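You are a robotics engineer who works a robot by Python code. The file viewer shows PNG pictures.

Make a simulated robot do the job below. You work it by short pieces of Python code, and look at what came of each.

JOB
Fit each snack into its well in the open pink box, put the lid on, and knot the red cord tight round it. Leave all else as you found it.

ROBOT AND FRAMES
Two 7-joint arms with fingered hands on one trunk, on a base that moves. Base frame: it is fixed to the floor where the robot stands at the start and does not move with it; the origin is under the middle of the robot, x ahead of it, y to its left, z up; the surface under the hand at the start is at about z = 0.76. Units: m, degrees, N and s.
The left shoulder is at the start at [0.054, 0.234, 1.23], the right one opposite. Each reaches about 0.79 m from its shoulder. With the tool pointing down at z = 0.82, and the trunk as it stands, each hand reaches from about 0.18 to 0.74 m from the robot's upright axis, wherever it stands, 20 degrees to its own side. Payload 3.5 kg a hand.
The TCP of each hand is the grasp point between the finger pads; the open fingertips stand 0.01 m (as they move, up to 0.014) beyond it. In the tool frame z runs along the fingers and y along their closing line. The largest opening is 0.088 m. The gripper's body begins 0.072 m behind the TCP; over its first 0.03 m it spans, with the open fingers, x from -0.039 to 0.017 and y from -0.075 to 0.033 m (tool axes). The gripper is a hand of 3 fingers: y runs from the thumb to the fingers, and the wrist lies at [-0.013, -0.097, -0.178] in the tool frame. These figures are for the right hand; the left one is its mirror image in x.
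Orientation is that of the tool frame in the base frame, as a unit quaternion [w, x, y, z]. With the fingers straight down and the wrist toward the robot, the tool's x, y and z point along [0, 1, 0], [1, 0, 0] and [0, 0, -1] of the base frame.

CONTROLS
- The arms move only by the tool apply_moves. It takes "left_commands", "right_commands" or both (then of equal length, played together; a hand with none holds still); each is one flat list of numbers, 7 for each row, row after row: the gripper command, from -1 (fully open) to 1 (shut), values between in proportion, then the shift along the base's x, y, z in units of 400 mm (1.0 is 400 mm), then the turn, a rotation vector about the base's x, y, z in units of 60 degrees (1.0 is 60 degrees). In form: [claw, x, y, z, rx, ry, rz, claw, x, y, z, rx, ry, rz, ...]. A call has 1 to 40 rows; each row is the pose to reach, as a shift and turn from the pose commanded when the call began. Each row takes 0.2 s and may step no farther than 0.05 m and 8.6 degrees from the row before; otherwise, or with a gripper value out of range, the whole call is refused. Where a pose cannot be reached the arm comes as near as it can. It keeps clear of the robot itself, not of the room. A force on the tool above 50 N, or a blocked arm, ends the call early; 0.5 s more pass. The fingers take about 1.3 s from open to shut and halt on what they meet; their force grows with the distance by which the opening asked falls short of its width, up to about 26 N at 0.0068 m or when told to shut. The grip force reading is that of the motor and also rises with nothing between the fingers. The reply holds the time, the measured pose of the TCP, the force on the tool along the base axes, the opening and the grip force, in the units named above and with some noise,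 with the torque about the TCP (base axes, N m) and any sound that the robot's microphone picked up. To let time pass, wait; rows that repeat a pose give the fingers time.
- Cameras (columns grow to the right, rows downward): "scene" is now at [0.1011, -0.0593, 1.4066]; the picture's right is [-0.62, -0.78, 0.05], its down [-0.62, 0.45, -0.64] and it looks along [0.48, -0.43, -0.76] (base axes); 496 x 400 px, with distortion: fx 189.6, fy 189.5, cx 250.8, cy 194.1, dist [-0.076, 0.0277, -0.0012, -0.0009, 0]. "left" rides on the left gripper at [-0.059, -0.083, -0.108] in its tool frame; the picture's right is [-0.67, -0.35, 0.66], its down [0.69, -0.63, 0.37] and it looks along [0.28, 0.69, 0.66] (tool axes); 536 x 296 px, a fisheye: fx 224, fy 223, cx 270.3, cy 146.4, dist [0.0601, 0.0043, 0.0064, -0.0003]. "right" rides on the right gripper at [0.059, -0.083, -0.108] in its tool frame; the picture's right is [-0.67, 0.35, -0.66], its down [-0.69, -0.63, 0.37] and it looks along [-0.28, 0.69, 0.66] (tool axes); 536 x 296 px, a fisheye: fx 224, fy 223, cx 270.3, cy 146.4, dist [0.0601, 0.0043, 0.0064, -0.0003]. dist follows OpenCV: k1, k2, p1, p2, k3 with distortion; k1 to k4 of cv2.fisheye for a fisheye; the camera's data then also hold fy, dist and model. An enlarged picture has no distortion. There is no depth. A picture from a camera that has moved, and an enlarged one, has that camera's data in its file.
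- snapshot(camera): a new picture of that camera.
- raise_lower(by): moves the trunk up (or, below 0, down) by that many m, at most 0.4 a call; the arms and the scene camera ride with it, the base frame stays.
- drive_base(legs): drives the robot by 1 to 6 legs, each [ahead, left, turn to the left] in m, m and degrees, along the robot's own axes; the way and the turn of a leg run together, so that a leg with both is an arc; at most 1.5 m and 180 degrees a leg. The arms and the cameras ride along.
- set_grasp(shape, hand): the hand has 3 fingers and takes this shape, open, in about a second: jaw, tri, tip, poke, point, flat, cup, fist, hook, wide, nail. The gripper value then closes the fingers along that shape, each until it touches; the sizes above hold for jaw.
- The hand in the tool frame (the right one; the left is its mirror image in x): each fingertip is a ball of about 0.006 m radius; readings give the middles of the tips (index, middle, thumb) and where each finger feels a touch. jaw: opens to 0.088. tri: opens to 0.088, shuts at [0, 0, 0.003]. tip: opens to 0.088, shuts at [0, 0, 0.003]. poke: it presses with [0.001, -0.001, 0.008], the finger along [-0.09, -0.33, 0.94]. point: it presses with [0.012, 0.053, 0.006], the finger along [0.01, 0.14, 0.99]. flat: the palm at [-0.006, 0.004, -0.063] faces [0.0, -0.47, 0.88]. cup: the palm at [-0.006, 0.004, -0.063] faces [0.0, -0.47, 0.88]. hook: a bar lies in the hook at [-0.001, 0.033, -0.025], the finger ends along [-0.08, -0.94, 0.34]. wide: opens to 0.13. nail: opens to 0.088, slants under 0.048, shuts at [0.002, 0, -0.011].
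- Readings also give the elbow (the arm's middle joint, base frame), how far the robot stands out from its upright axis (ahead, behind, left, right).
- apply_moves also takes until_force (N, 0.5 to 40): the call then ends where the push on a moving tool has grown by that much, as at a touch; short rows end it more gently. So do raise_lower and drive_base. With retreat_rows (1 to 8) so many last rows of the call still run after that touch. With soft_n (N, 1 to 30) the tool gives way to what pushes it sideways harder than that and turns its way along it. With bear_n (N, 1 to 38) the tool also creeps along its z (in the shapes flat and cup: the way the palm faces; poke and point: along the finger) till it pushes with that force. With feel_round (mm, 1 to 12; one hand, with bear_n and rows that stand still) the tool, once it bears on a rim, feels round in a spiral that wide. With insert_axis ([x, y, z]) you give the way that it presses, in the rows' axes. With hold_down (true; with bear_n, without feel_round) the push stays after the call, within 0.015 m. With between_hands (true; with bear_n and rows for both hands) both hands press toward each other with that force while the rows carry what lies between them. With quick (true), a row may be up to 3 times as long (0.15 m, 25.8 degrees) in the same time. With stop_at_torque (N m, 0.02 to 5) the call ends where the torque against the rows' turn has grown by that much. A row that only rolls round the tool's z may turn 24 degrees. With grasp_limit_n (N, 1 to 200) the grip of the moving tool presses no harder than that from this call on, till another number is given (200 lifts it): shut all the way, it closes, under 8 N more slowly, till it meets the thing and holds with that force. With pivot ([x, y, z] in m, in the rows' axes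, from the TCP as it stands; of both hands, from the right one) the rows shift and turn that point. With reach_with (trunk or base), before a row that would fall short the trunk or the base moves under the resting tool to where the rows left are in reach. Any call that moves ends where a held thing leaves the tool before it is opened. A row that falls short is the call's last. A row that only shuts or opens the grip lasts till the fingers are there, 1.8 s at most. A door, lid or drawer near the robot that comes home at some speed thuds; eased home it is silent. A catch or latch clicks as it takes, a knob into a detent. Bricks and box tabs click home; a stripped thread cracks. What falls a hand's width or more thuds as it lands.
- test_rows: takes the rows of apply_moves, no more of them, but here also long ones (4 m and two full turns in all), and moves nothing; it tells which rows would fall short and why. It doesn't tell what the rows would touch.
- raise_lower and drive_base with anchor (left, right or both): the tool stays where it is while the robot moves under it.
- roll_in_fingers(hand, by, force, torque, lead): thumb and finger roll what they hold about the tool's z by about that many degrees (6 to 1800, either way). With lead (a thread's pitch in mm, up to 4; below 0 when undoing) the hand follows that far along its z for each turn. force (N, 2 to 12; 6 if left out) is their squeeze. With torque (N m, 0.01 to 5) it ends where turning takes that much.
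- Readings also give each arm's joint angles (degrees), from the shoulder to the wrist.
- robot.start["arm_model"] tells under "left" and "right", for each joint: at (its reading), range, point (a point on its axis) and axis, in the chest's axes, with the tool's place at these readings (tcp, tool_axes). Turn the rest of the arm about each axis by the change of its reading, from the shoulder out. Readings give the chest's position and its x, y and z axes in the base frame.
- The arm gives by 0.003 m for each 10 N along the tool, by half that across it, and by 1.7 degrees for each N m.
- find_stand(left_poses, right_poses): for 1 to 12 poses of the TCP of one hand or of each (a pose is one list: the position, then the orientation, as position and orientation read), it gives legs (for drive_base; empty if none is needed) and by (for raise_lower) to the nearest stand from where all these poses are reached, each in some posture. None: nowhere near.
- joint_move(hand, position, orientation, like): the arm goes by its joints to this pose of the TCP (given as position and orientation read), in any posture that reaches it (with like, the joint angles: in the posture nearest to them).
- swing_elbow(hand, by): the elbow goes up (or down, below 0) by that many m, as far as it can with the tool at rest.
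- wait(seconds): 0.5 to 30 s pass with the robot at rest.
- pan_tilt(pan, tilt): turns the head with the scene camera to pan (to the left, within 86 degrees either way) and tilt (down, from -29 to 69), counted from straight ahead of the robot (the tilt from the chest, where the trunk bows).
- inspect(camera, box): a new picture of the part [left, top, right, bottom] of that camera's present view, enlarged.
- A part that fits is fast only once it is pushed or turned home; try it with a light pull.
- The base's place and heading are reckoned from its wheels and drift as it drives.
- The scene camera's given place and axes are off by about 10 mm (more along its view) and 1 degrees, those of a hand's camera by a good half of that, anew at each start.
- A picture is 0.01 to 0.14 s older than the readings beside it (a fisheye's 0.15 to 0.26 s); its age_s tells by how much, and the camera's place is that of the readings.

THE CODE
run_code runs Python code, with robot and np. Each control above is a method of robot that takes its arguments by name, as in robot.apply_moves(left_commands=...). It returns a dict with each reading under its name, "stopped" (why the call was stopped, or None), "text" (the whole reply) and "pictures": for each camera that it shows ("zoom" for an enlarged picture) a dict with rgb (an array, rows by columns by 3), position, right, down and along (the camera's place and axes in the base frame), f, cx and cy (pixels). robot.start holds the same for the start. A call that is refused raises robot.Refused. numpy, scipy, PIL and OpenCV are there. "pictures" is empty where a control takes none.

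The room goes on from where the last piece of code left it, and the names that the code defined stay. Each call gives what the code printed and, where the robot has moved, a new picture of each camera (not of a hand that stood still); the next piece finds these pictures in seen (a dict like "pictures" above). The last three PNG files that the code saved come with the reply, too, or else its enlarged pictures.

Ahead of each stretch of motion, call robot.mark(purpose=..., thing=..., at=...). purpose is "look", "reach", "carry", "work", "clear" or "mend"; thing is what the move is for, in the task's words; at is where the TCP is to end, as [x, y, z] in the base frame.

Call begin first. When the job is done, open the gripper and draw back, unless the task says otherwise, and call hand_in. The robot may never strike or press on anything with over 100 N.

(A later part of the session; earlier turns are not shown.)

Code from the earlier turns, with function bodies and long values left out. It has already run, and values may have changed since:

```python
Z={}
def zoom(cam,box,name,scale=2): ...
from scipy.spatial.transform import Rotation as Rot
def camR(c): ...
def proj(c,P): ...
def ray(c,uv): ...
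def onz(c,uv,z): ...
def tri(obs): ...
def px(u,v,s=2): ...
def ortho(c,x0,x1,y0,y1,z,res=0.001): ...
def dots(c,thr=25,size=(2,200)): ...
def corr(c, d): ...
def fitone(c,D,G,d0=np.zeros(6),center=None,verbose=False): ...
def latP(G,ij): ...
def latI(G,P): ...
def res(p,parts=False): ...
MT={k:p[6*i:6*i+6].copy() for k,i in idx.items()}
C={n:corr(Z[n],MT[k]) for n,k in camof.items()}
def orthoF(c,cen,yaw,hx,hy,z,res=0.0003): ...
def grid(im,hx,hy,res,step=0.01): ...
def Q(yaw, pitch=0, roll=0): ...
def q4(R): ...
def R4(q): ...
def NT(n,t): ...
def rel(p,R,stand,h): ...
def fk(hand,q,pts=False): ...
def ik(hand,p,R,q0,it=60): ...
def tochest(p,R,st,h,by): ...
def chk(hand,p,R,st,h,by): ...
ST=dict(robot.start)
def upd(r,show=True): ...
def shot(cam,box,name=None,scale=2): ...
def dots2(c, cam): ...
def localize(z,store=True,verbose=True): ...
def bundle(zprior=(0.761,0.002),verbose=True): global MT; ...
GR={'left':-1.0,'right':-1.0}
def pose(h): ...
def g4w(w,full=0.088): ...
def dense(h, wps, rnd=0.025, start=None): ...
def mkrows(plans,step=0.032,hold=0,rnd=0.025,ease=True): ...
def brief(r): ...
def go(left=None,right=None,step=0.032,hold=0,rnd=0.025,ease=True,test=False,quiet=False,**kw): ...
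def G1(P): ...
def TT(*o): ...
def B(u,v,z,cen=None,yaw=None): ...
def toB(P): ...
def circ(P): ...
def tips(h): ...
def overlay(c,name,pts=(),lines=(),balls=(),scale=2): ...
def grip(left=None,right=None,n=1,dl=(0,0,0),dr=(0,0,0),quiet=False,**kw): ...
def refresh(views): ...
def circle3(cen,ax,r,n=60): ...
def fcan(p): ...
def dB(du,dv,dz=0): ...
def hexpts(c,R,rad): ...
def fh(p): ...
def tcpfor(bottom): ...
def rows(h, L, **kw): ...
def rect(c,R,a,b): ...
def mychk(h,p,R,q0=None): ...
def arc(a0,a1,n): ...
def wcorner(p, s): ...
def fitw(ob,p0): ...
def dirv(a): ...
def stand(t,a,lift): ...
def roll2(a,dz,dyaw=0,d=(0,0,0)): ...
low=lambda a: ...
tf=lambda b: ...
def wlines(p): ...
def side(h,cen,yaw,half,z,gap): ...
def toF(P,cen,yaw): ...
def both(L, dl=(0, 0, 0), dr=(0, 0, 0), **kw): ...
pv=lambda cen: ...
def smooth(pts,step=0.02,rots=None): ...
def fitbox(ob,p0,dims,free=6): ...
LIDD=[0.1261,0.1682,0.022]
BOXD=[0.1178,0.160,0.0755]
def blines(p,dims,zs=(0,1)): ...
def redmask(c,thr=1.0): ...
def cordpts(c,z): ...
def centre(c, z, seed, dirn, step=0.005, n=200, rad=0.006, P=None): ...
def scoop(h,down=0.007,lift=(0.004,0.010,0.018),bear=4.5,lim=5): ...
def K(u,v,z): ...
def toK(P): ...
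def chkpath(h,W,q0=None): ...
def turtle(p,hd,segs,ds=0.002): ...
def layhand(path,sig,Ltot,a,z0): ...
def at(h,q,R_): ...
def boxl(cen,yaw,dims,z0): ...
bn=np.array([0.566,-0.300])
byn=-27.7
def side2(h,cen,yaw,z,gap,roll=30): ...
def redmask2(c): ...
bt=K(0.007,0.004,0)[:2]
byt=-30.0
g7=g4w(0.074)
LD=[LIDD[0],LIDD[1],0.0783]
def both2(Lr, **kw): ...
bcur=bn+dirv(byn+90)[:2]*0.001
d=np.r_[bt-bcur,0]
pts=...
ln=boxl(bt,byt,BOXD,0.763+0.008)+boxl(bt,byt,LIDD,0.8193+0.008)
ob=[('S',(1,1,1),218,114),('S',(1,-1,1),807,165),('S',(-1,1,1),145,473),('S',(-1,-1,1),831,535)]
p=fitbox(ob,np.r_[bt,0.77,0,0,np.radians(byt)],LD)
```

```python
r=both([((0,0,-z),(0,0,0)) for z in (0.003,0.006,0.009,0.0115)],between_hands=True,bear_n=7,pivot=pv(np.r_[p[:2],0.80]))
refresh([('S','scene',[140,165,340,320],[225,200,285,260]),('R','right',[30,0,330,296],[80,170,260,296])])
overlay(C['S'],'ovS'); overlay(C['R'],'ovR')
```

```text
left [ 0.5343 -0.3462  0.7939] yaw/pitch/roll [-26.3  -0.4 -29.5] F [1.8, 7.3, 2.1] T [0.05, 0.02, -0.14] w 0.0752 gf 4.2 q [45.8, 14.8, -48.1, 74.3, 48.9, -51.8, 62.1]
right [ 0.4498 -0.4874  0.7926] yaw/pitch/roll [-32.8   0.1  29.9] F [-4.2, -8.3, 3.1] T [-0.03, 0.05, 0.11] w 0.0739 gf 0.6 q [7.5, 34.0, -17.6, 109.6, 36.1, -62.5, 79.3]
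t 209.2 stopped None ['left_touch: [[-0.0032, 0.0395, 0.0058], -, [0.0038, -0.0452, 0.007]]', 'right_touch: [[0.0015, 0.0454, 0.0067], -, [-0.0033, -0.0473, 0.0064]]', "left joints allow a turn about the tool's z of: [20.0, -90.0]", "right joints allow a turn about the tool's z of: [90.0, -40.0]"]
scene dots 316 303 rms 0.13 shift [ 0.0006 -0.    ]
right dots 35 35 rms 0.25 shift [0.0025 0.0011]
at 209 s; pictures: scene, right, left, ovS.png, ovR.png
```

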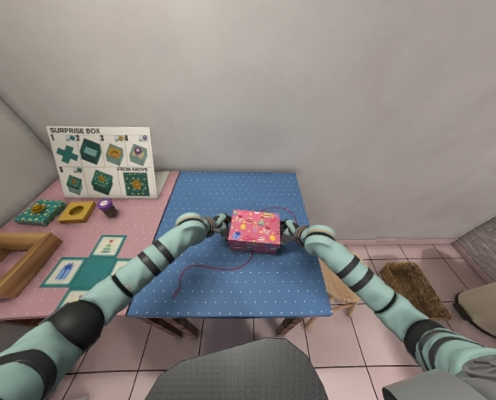

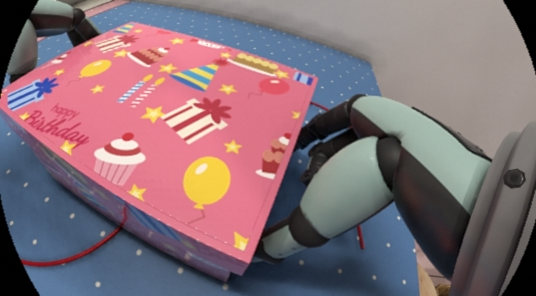

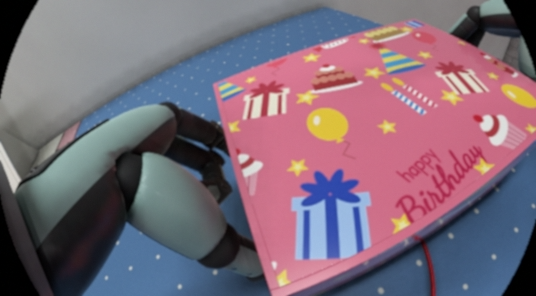

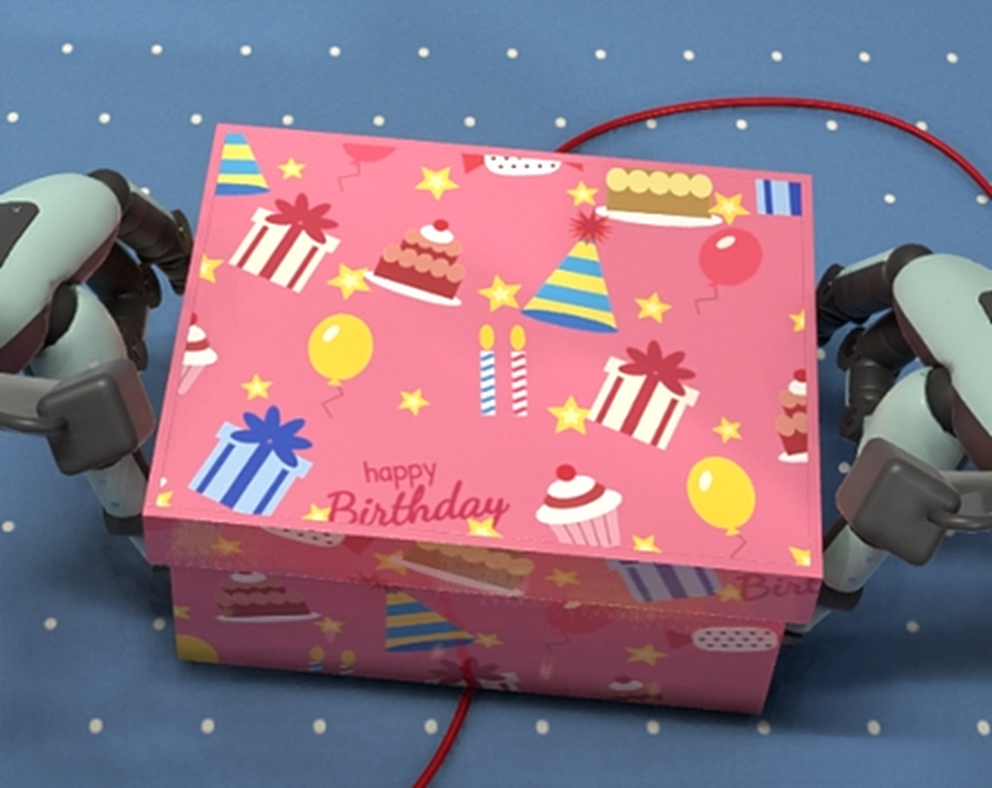

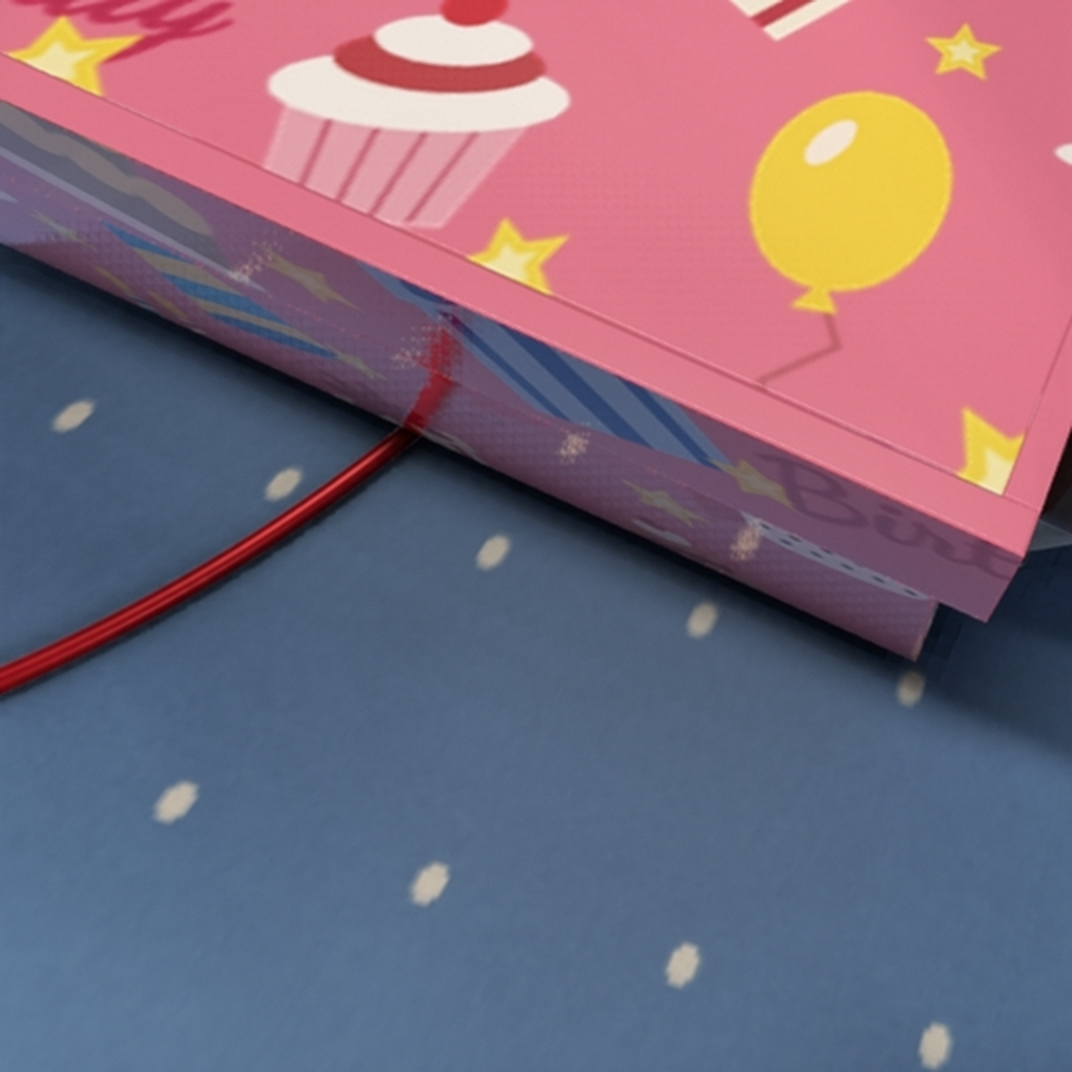

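```python
refresh([('R','right',[30,0,330,296],[290,180,410,296]),('S','scene',[140,165,340,320],[160,255,220,315])])
overlay(C['R'],'ovR'); overlay(C['S'],'ovS')
P=toK(cordpts(C['R'],0.7645))[:,:2]; P=P[P[:,1]<-0.12]; s=P[np.argmin(P[:,0])]
cl=centre(C['R'],0,s+[0.002,0],(1,0.2),step=0.005,n=14,rad=0.005,P=P)
print(np.round(cl,4)); print(np.round(np.degrees(np.arctan2(*np.diff(cl,axis=0).T[::-1]))))
g=g4w(0.013)
for yw in (56,45,38):
    Lw=[(K(0,0.115,0.80),Q(-26,0,-28),g7),(K(-0.08,0.19,0.82),Q(10,0,-10),g4w(0.04)),(K(-0.192,0.2283,0.79),Q(yw),g),(K(-0.192,0.2283,0.758),Q(yw),g)]
    t_=go(left=Lw,test=True); chkpath('left',Lw[-1:])
```

```text
right dots 36 36 rms 0.25 shift [0.0026 0.001 ]
scene dots 317 303 rms 0.13 shift [ 0.0006 -0.    ]
[[-0.0049 -0.1633]
 [-0.0001 -0.162 ]
 [ 0.0048 -0.1606]
 [ 0.0096 -0.1593]
 [ 0.0145 -0.1582]]
[15. 15. 15. 13.]
19 rows: every row is in reach
left fingertips at the last pose, as now bent (base frame): [[0.443, -0.095, 0.752], [0.414, -0.127, 0.799], [0.393, -0.159, 0.754]]
left [-0.192  0.228  0.758] err 0.0 q [   9.   -9.  -28.   99.    5. -135.  136.] elb [ 0.147 -0.013  0.887]
17 rows: every row is in reach
left fingertips at the last pose, as now bent (base frame): [[0.449, -0.1, 0.752], [0.414, -0.125, 0.799], [0.388, -0.153, 0.754]]
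left [-0.192  0.228  0.758] err 0.0001 q [   9.   -2.  -32.  103.    9. -131.  129.] elb [0.153 0.019 0.882]
16 rows: every row is in reach
left fingertips at the last pose, as now bent (base frame): [[0.452, -0.103, 0.752], [0.415, -0.124, 0.799], [0.385, -0.149, 0.754]]
left [-0.192  0.228  0.758] err 0.0 q [   9.    2.  -35.  106.   11. -128.  124.] elb [0.159 0.04  0.881]
at 209 s; pictures: scene, ovR.png, ovS.png
```

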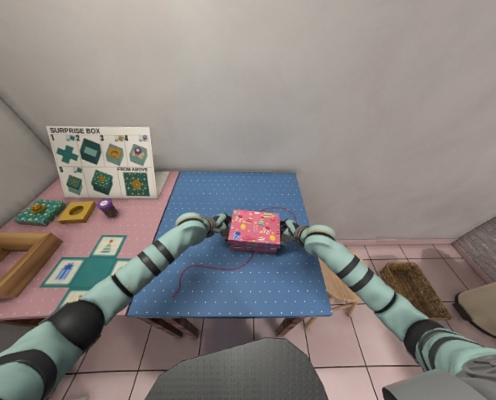

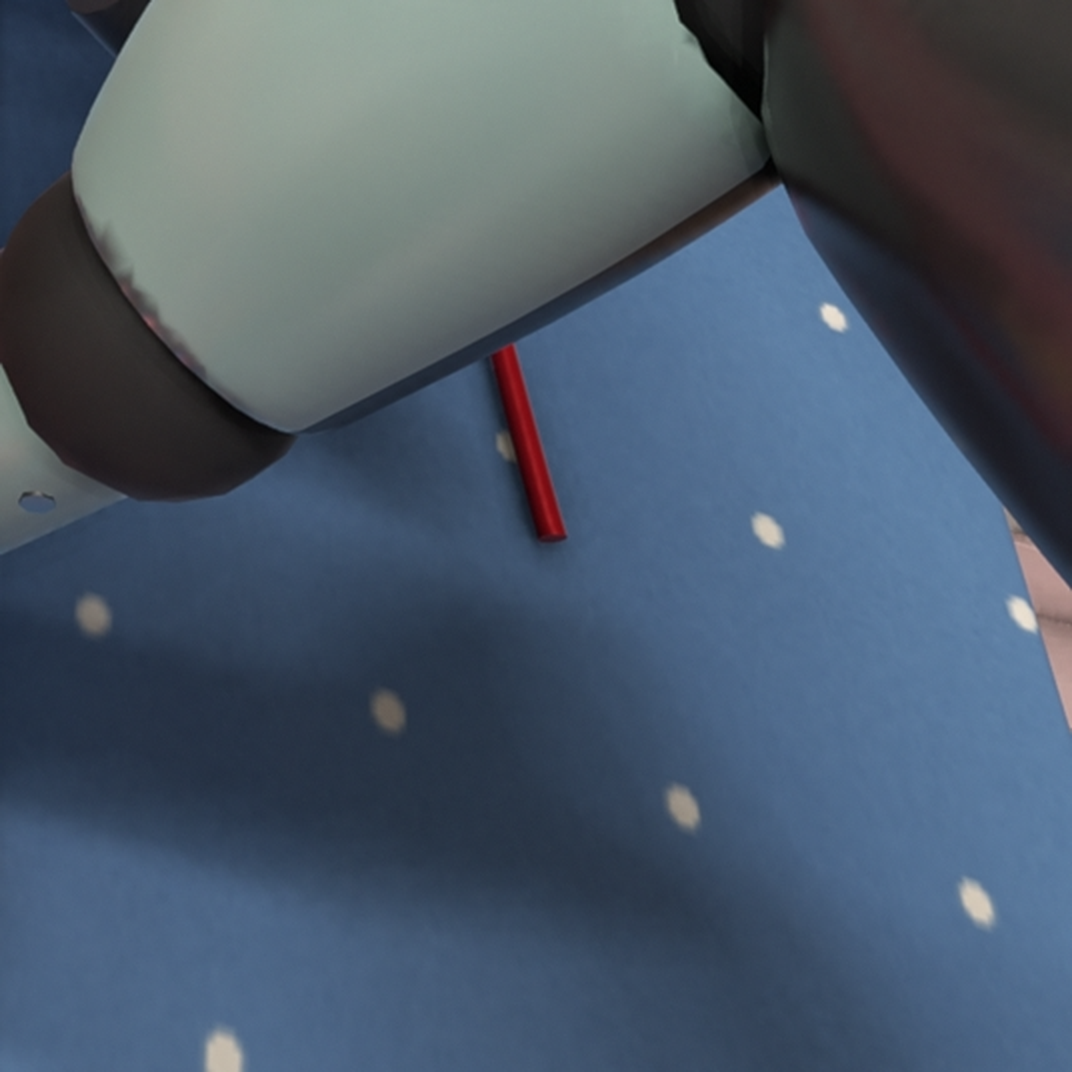

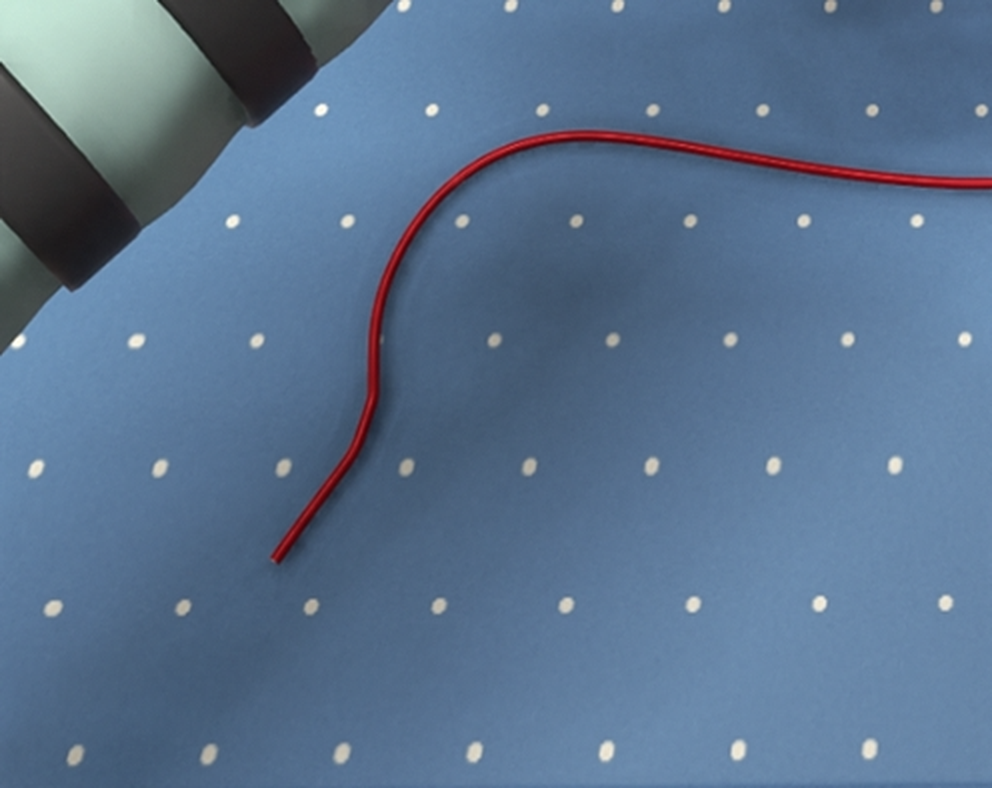

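```python
def tgt(h,P,R_,z,shift=(0,0)):
    # TCP place that puts the middle between the nails over P
    off=np.array([-0.002 if h=='left' else 0.002,-0.001,0]); return np.r_[P[:2]-R_.apply(off)[:2]-np.array(shift),z]
g=g4w(0.014)
c=C['S']; A_tip=onz(c,np.array([px(275,561),px(352,455),px(373,395)]),0.7645); print(toK(A_tip))
PA=A_tip[1]; PB=K(0.028,-0.1545,0)
pl0=toK(pose('left')[0])[0]; pr0=toK(pose('right')[0])[0]
L=[(K(pl0[0],pl0[1]+0.025,0.797),Q(-26,0,-29),g7),(K(-0.07,0.18,0.815),Q(0,0,-12),g4w(0.04)),(tgt('left',PA,Q(36),0.79),Q(34),g),(tgt('left',PA,Q(36),0.765),Q(36),g)]
R=[(K(pr0[0],pr0[1]-0.028,0.797),Q(-31,0,29),g7),(K(0.012,-0.16,0.815),Q(15,0,12),g4w(0.035)),(tgt('right',PB,Q(65),0.792,(-0.002,-0.002)),Q(60),g),(tgt('right',PB,Q(65),0.765,(-0.002,-0.002)),Q(65),g)]
t_=go(left=L,right=R,test=True)
robot.mark(purpose='reach',thing='red cord',at=[float(x) for x in R[-1][0]])
r=go(left=L,right=R,step=0.03,hold=1,grasp_limit_n=8)
def aim(h,zc,box=None):
    # where the cord runs relative to the nails, from the hand's own camera
    wide=[150,0,480,296] if h=='left' else [30,0,330,296]; box=box or ([205,135,335,265] if h=='left' else [201,135,331,265])
    nm=h[0].upper(); refresh([(nm,h,wide,box)]); c=C[nm]; z=corr(Z[nm],MT[h])
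    p,R_=pose(h); dR=camR(c)@camR(z).T; T=c['position']+(tips(h)[[0,2]]-z['position'])@dR.T; m=T.mean(0)
    Pc=cordpts(c,zc); q=R_.inv().apply(Pc-m); k=(abs(q[:,0])<0.022)&(abs(q[:,1])<0.02)
    for x in (-0.018,-0.012,-0.006,0,0.006,0.012,0.018):
        j=k&(abs(q[:,0]-x)<0.002)
        if j.sum()>5: print(x,round(float(np.median(q[j,1])),4),end=' | ')
    print('tips z',np.round(T[:,2],4)); overlay(c,'ov'+nm,balls=T,pts=[np.r_[m[:2],zc]])
aim('left',0.7645); aim('right',0.7645)
refresh([('S','scene',[140,165,340,320],[225,200,285,260])]); overlay(C['S'],'ovS')
```

```text
[[-0.2238  0.2396  0.7645]
 [-0.1999  0.229   0.7645]
 [-0.186   0.2282  0.7645]]
20 rows: every row is in reach
left fingertips at the last pose, as now bent (base frame): [[0.446, -0.098, 0.759], [0.408, -0.117, 0.806], [0.377, -0.141, 0.761]]
right fingertips at the last pose, as now bent (base frame): [[0.464, -0.525, 0.761], [0.45, -0.569, 0.805], [0.431, -0.604, 0.762]]
left [ 0.5369 -0.3357  0.795 ] yaw/pitch/roll [-26.   -0.  -29.4] F [-0.1, -0.2, -0.7] T [0.0, 0.0, -0.02] w 0.0715 gf 0.0 q [44.9, 16.3, -47.5, 76.2, 48.9, -52.2, 62.2]
right [ 0.4425 -0.5006  0.7943] yaw/pitch/roll [-31.5  -0.   29.4] F [0.2, 0.9, -0.2] T [-0.02, 0.01, -0.01] w 0.0712 gf 7.3 q [6.6, 36.9, -16.9, 110.3, 39.1, -61.5, 77.4]
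t 210.2 stopped stopped in row 3 (right hand): the held thing left the tool; the commanded pose is now the measured one ["left joints allow a turn about the tool's z of: [20.0, -100.0]", "right joints allow a turn about the tool's z of: [100.0, -40.0]", 'stopped in row 3 (right hand): the held thing left the tool; the commanded pose is now the measured one']
left dots 83 81 rms 0.17 shift [-0.0035 -0.0003]
tips z [0.7925 0.7923]
right dots 39 39 rms 0.24 shift [0.0017 0.0016]
tips z [0.7905 0.7928]
scene dots 316 303 rms 0.12 shift [ 0.0006 -0.0001]
at 210 s; pictures: scene, right, left, ovL.png, ovR.png, ovS.png
```

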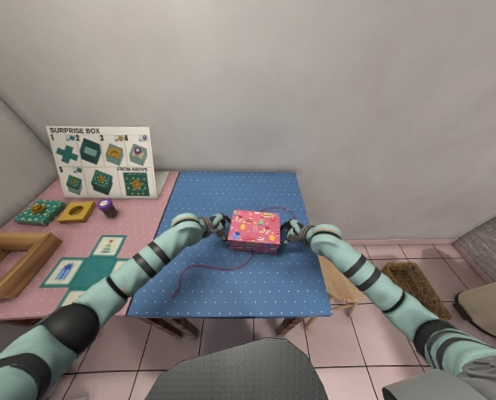

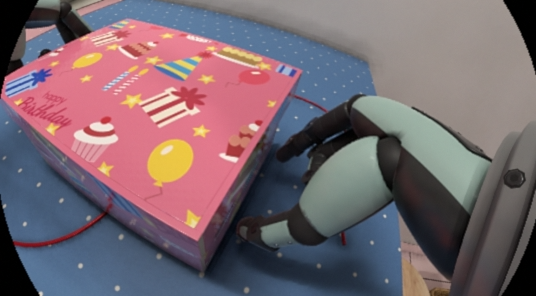

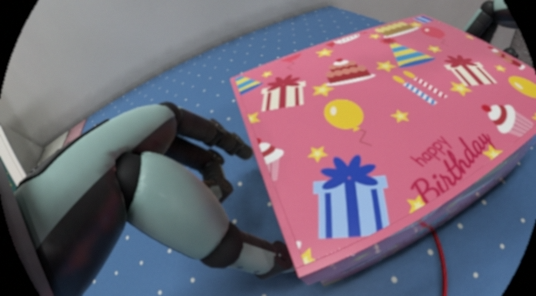

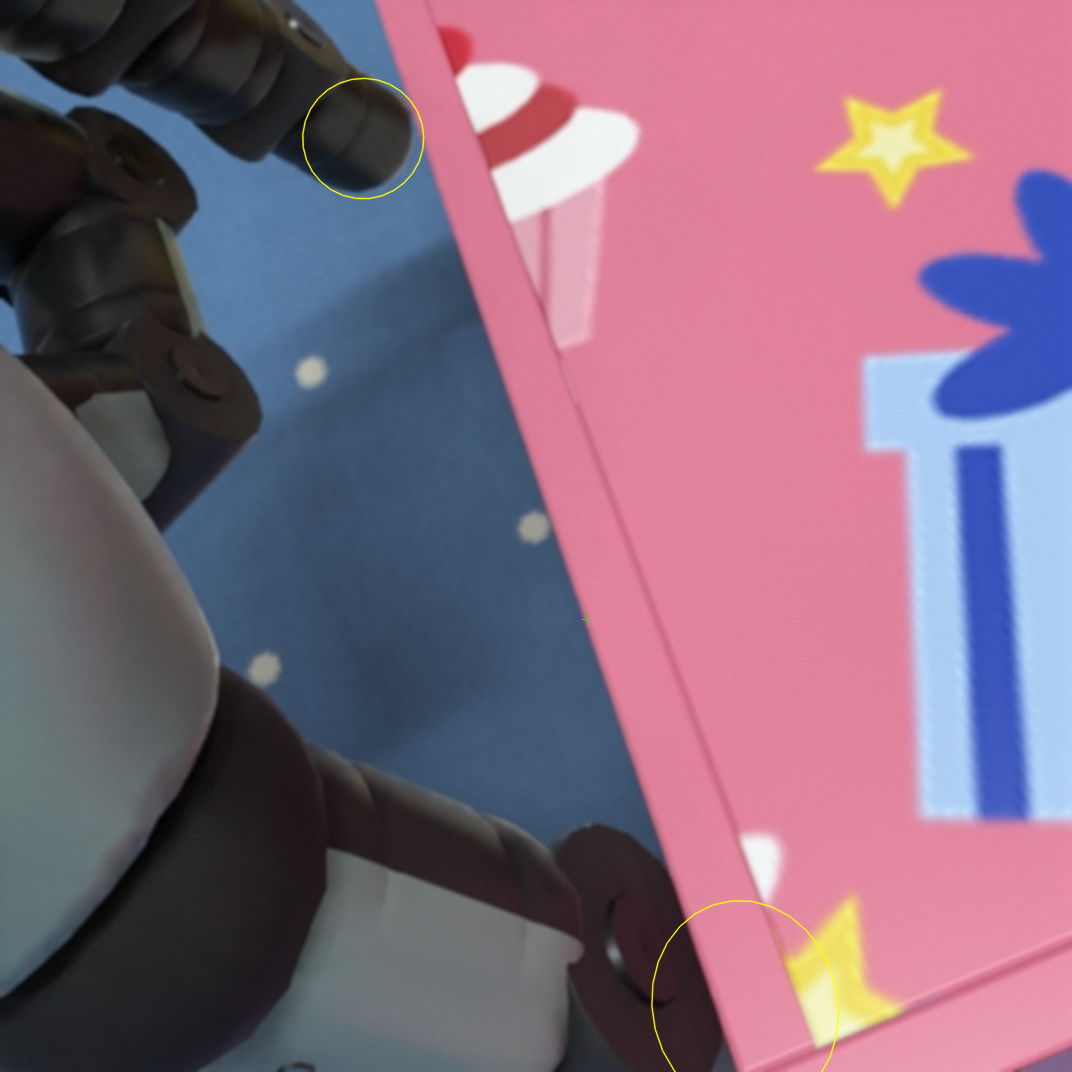

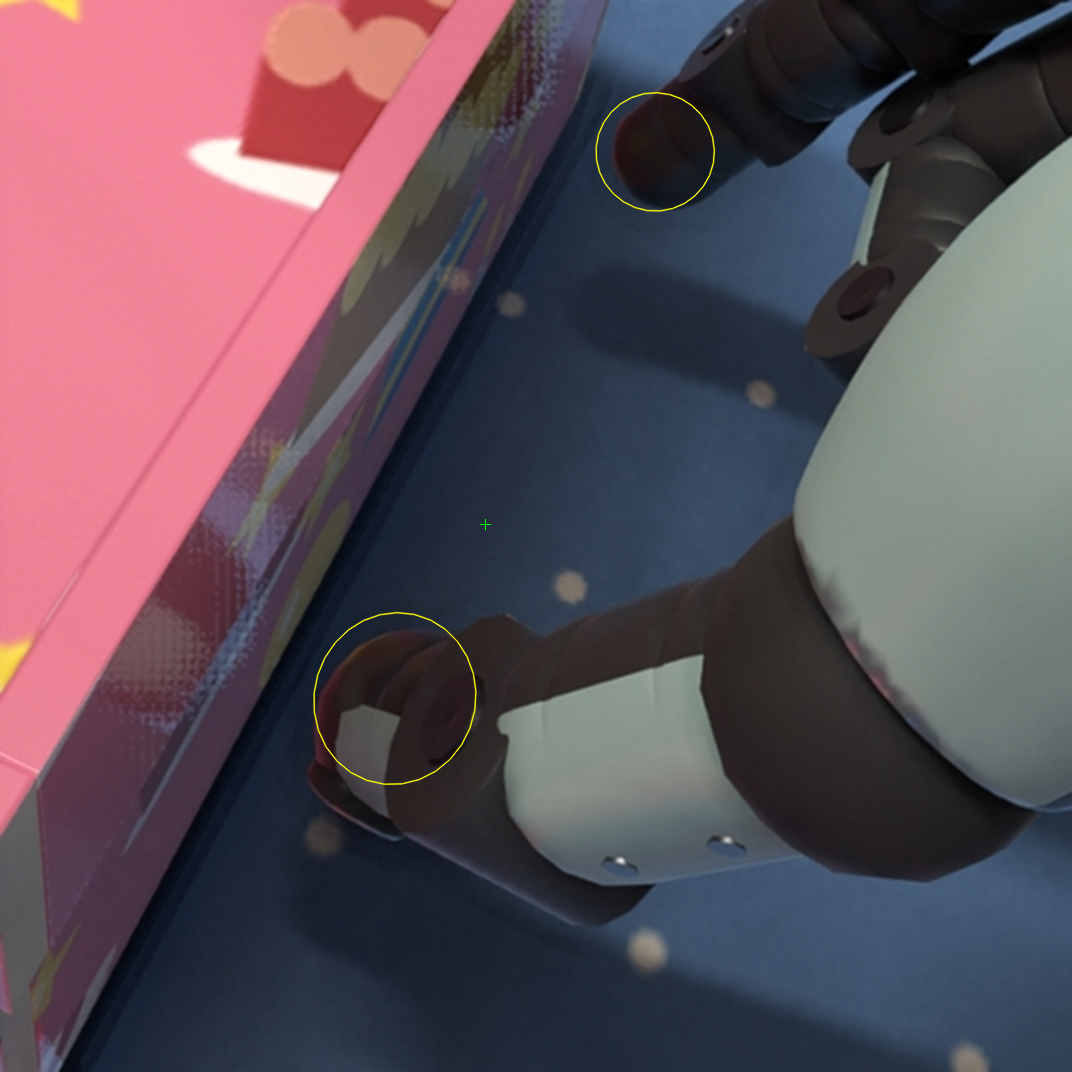

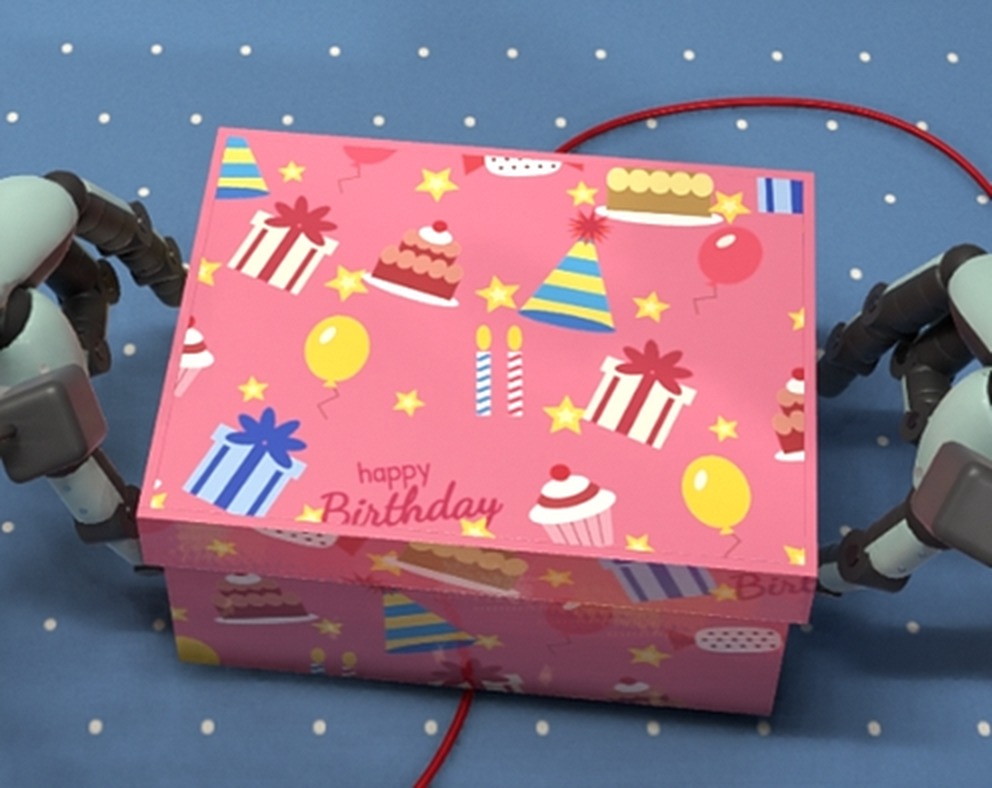

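```python
GR['left']=GR['right']=g7
ob=[('S',(1,1,1),219,127),('S',(1,-1,1),814,172),('S',(-1,1,1),136,517),('S',(-1,-1,1),818,578)]
p=fitbox(ob,np.r_[bt,0.765,0,0,np.radians(byt)],LD)
r=go(left=L,right=R,step=0.03,hold=1,grasp_limit_n=8)
aim('left',0.7645); aim('right',0.7645)
refresh([('S','scene',[140,165,340,320],[225,200,285,260])]); overlay(C['S'],'ovS',lines=blines(p,LD,(1,))+blines(p,[BOXD[0],BOXD[1],0.0755],(0,)))
```

```text
res mm 0.09 0.12 origin [ 0.4891 -0.4182  0.7659] ypr [-30.9791  -0.0529  -1.9284]
left [ 0.4168 -0.1207  0.7646] yaw/pitch/roll [35.9  0.4  0.1] F [0.1, 0.3, 0.4] T [0.0, 0.01, -0.01] w 0.0139 gf 0.0 q [8.2, 5.5, -37.1, 110.3, 14.8, -131.0, 125.4]
right [ 0.4435 -0.5651  0.7639] yaw/pitch/roll [64.9  0.2  0.2] F [0.5, 0.4, -0.6] T [-0.01, 0.0, 0.0] w 0.0165 gf 0.0 q [32.5, 50.6, -32.9, 73.0, 115.4, -75.6, -52.1]
t 215.8 stopped None ["left joints allow a turn about the tool's z of: [120.0, -20.0]", "right joints allow a turn about the tool's z of: [220.0, -190.0]"]
left dots 57 56 rms 0.3 shift [-0.0005  0.0015]
-0.018 0.0107 | -0.012 0.0063 | -0.006 0.0033 | 0 0.0018 | 0.018 0.0014 | tips z [0.7757 0.7762]
right dots 88 87 rms 0.18 shift [-0.0026 -0.0024]
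0 -0.0016 | 0.006 -0.0032 | 0.012 -0.0047 | 0.018 -0.006 | tips z [0.7726 0.7734]
scene dots 337 336 rms 0.13 shift [ 0.0006 -0.0001]
at 216 s; pictures: scene, right, left, ovL.png, ovR.png, ovS.png
```

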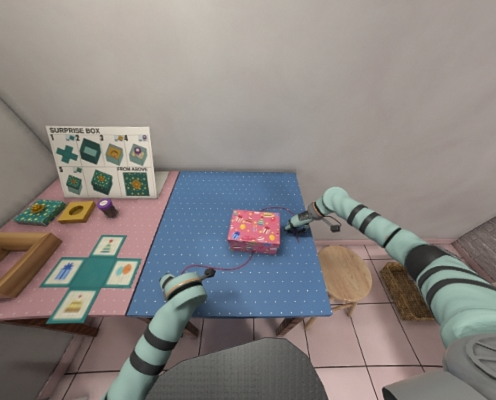

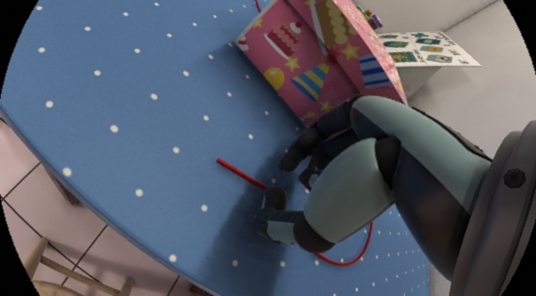

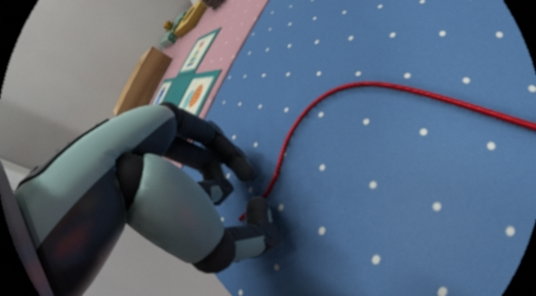

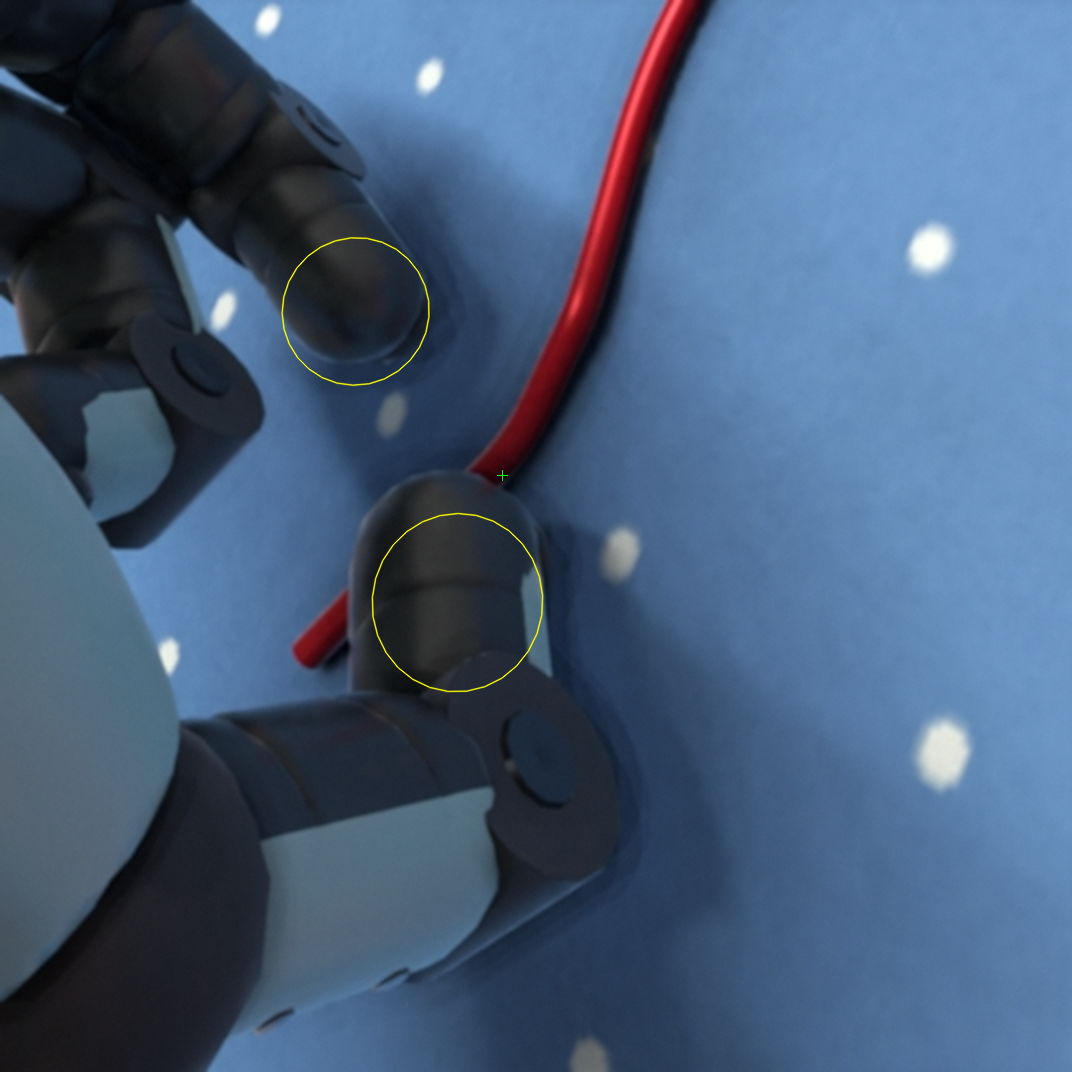

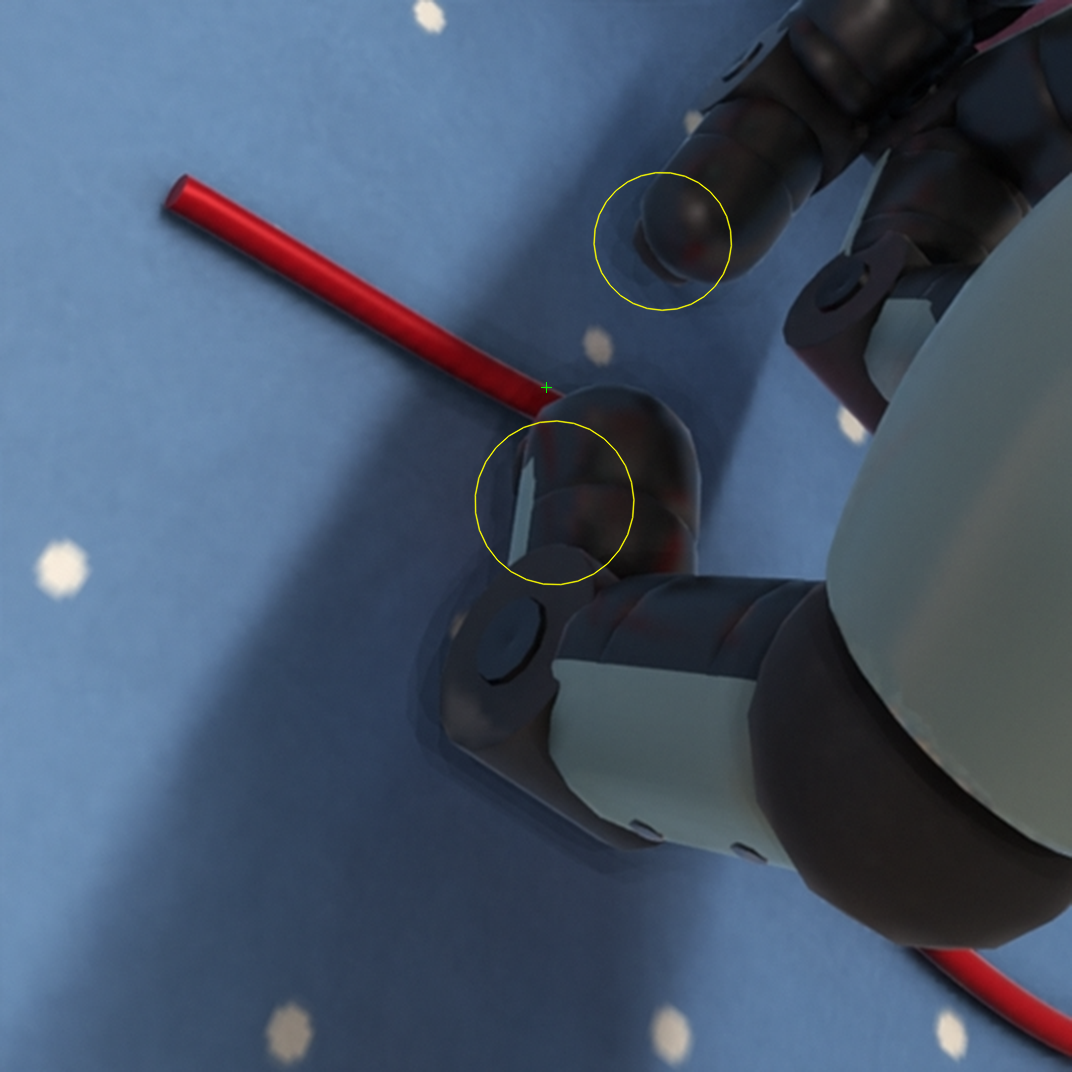

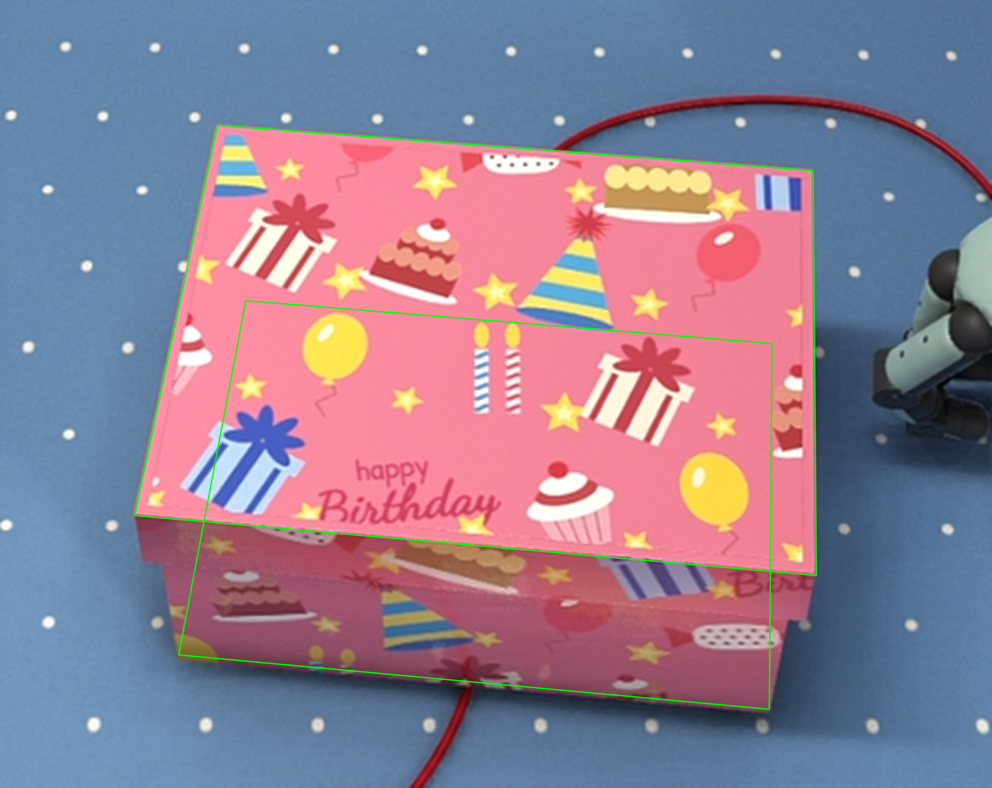

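```python
BP=p.copy(); BR=Rot.from_rotvec(BP[3:]); DC=BP[:3]+BR.apply([0,0,0.0783]); DY=-31.0
def D(u,v,z=None,h=0.0): 
    q=B(u,v,0,DC,DY); q[2]=(DC[2]-v*0.0337+h) if z is None else z; return q
def toD(P): return toF(P,DC,DY)
def scoop2(dy,down=0.008,lift=(0.004,0.010,0.018),bear=4.5,lim=5):
    def call(fn,**kw):
        a={h+'_commands':[float(x) for row in fn(h) for x in row] for h in dy}
        r=upd(robot.apply_moves(**a,**kw),False); brief(r); print({h:ST[h+'_fingertips'] for h in dy}); return r
    sh={h:pose(h)[1].apply([0,dy[h],0]) for h in dy}
    call(lambda h:[[GR[h],*((sh[h]+[0,0,-down*k])/0.4),0,0,0] for k in (0.5,1,1,1,1)],bear_n=bear)
    call(lambda h:[[1,0,0,0,0,0,0]]*3,bear_n=4,grasp_limit_n=lim)
    for h in dy: GR[h]=1.0
    if lift: call(lambda h:[[1,0,0,z/0.4,0,0,0] for z in lift])
scoop2({'left':0.0015,'right':-0.0015})
z=shot('left',[205,135,335,265],'zL'); z=shot('right',[201,135,331,265],'zR')
```

```text
left [ 0.4183 -0.119   0.7549] yaw/pitch/roll [35.8  0.3 -0.1] F [0.6, -0.8, 4.6] T [0.0, -0.01, 0.0] w 0.0143 gf 0.1 q [8.3, 6.3, -37.5, 108.9, 14.3, -128.8, 125.6]
right [ 0.443  -0.5666  0.7529] yaw/pitch/roll [64.9  0.3  0.2] F [0.3, 0.9, 2.5] T [0.01, 0.04, -0.01] w 0.0105 gf 0.1 q [32.4, 49.3, -32.9, 70.7, 115.2, -75.3, -54.2]
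t 217.3 stopped None ['left_mean force: [0.1, -0.49, 6.1]', 'left_touch: [[-0.0048, 0.0089, -0.0047], -, [-0.0001, -0.0111, -0.0049]]', 'right_mean force: [0.36, 0.16, 3.69]', 'right_touch: [[0.0048, 0.0124, -0.0063], -, -]', "left joints allow a turn about the tool's z of: [120.0, -20.0]", "right joints allow a turn about the tool's z of: [220.0, -190.0]"]
{'left': [[-0.0017, 0.0114, -0.0112], [0.007, -0.002, -0.0386], [-0.0019, -0.0147, -0.0112]], 'right': [[0.0029, 0.0095, -0.0129], [-0.0076, -0.0032, -0.0438], [0.0021, -0.0093, -0.014]]}
left [ 0.4191 -0.1176  0.7552] yaw/pitch/roll [36.   0.3 -0.1] F [0.8, -0.3, 6.5] T [-0.01, 0.0, 0.0] w 0.0002 gf 0.8 q [8.3, 6.2, -37.4, 108.9, 14.3, -128.9, 125.5]
right [ 0.4434 -0.565   0.7557] yaw/pitch/roll [64.8  0.3  0.1] F [1.9, 0.4, 6.6] T [0.02, 0.07, -0.02] w 0.0 gf 4.7 q [32.5, 49.5, -32.8, 70.9, 115.3, -75.4, -53.9]
t 218.4 stopped None ['left_mean force: [0.78, 0.79, 4.74]', 'left_touch: [[-0.0065, 0.0009, -0.004], -, [0.0, -0.0044, -0.0038]]', 'right_mean force: [0.23, 0.56, 6.12]', 'right_touch: [[0.006, 0.0026, -0.0045], -, [0.0001, -0.0012, -0.0039]]', "left joints allow a turn about the tool's z of: [120.0, -20.0]", "right joints allow a turn about the tool's z of: [220.0, -190.0]"]
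{'left': [[-0.0021, 0.0038, -0.0102], [0.007, -0.002, -0.0386], [-0.002, -0.0079, -0.0116]], 'right': [[0.0036, 0.0048, -0.0105], [-0.0066, -0.0027, -0.0389], [0.0024, -0.0051, -0.0105]]}
left [ 0.4193 -0.1186  0.7723] yaw/pitch/roll [35.8  0.2  0.1] F [0.2, 0.2, 0.8] T [-0.05, 0.01, 0.03] w 0.0002 gf 5.1 q [7.9, 4.5, -35.9, 111.6, 14.5, -131.9, 123.8]
right [ 0.4425 -0.5671  0.7717] yaw/pitch/roll [64.9  0.2  0.3] F [0.4, 0.1, -1.1] T [-0.03, 0.0, 0.0] w 0.0 gf 5.3 q [32.4, 51.6, -32.6, 74.3, 115.9, -76.1, -51.2]
t 219.5 stopped None ["left joints allow a turn about the tool's z of: [120.0, -20.0]", "right joints allow a turn about the tool's z of: [220.0, -190.0]"]
{'left': [[-0.0035, 0.0027, -0.0104], [0.0064, -0.0028, -0.0458], [-0.002, -0.0079, -0.0116]], 'right': [[0.003, 0.0049, -0.0091], [-0.0066, -0.0021, -0.0469], [0.0024, -0.0051, -0.0105]]}
at 219 s; pictures: scene, right, left, zL.png, zR.png
```

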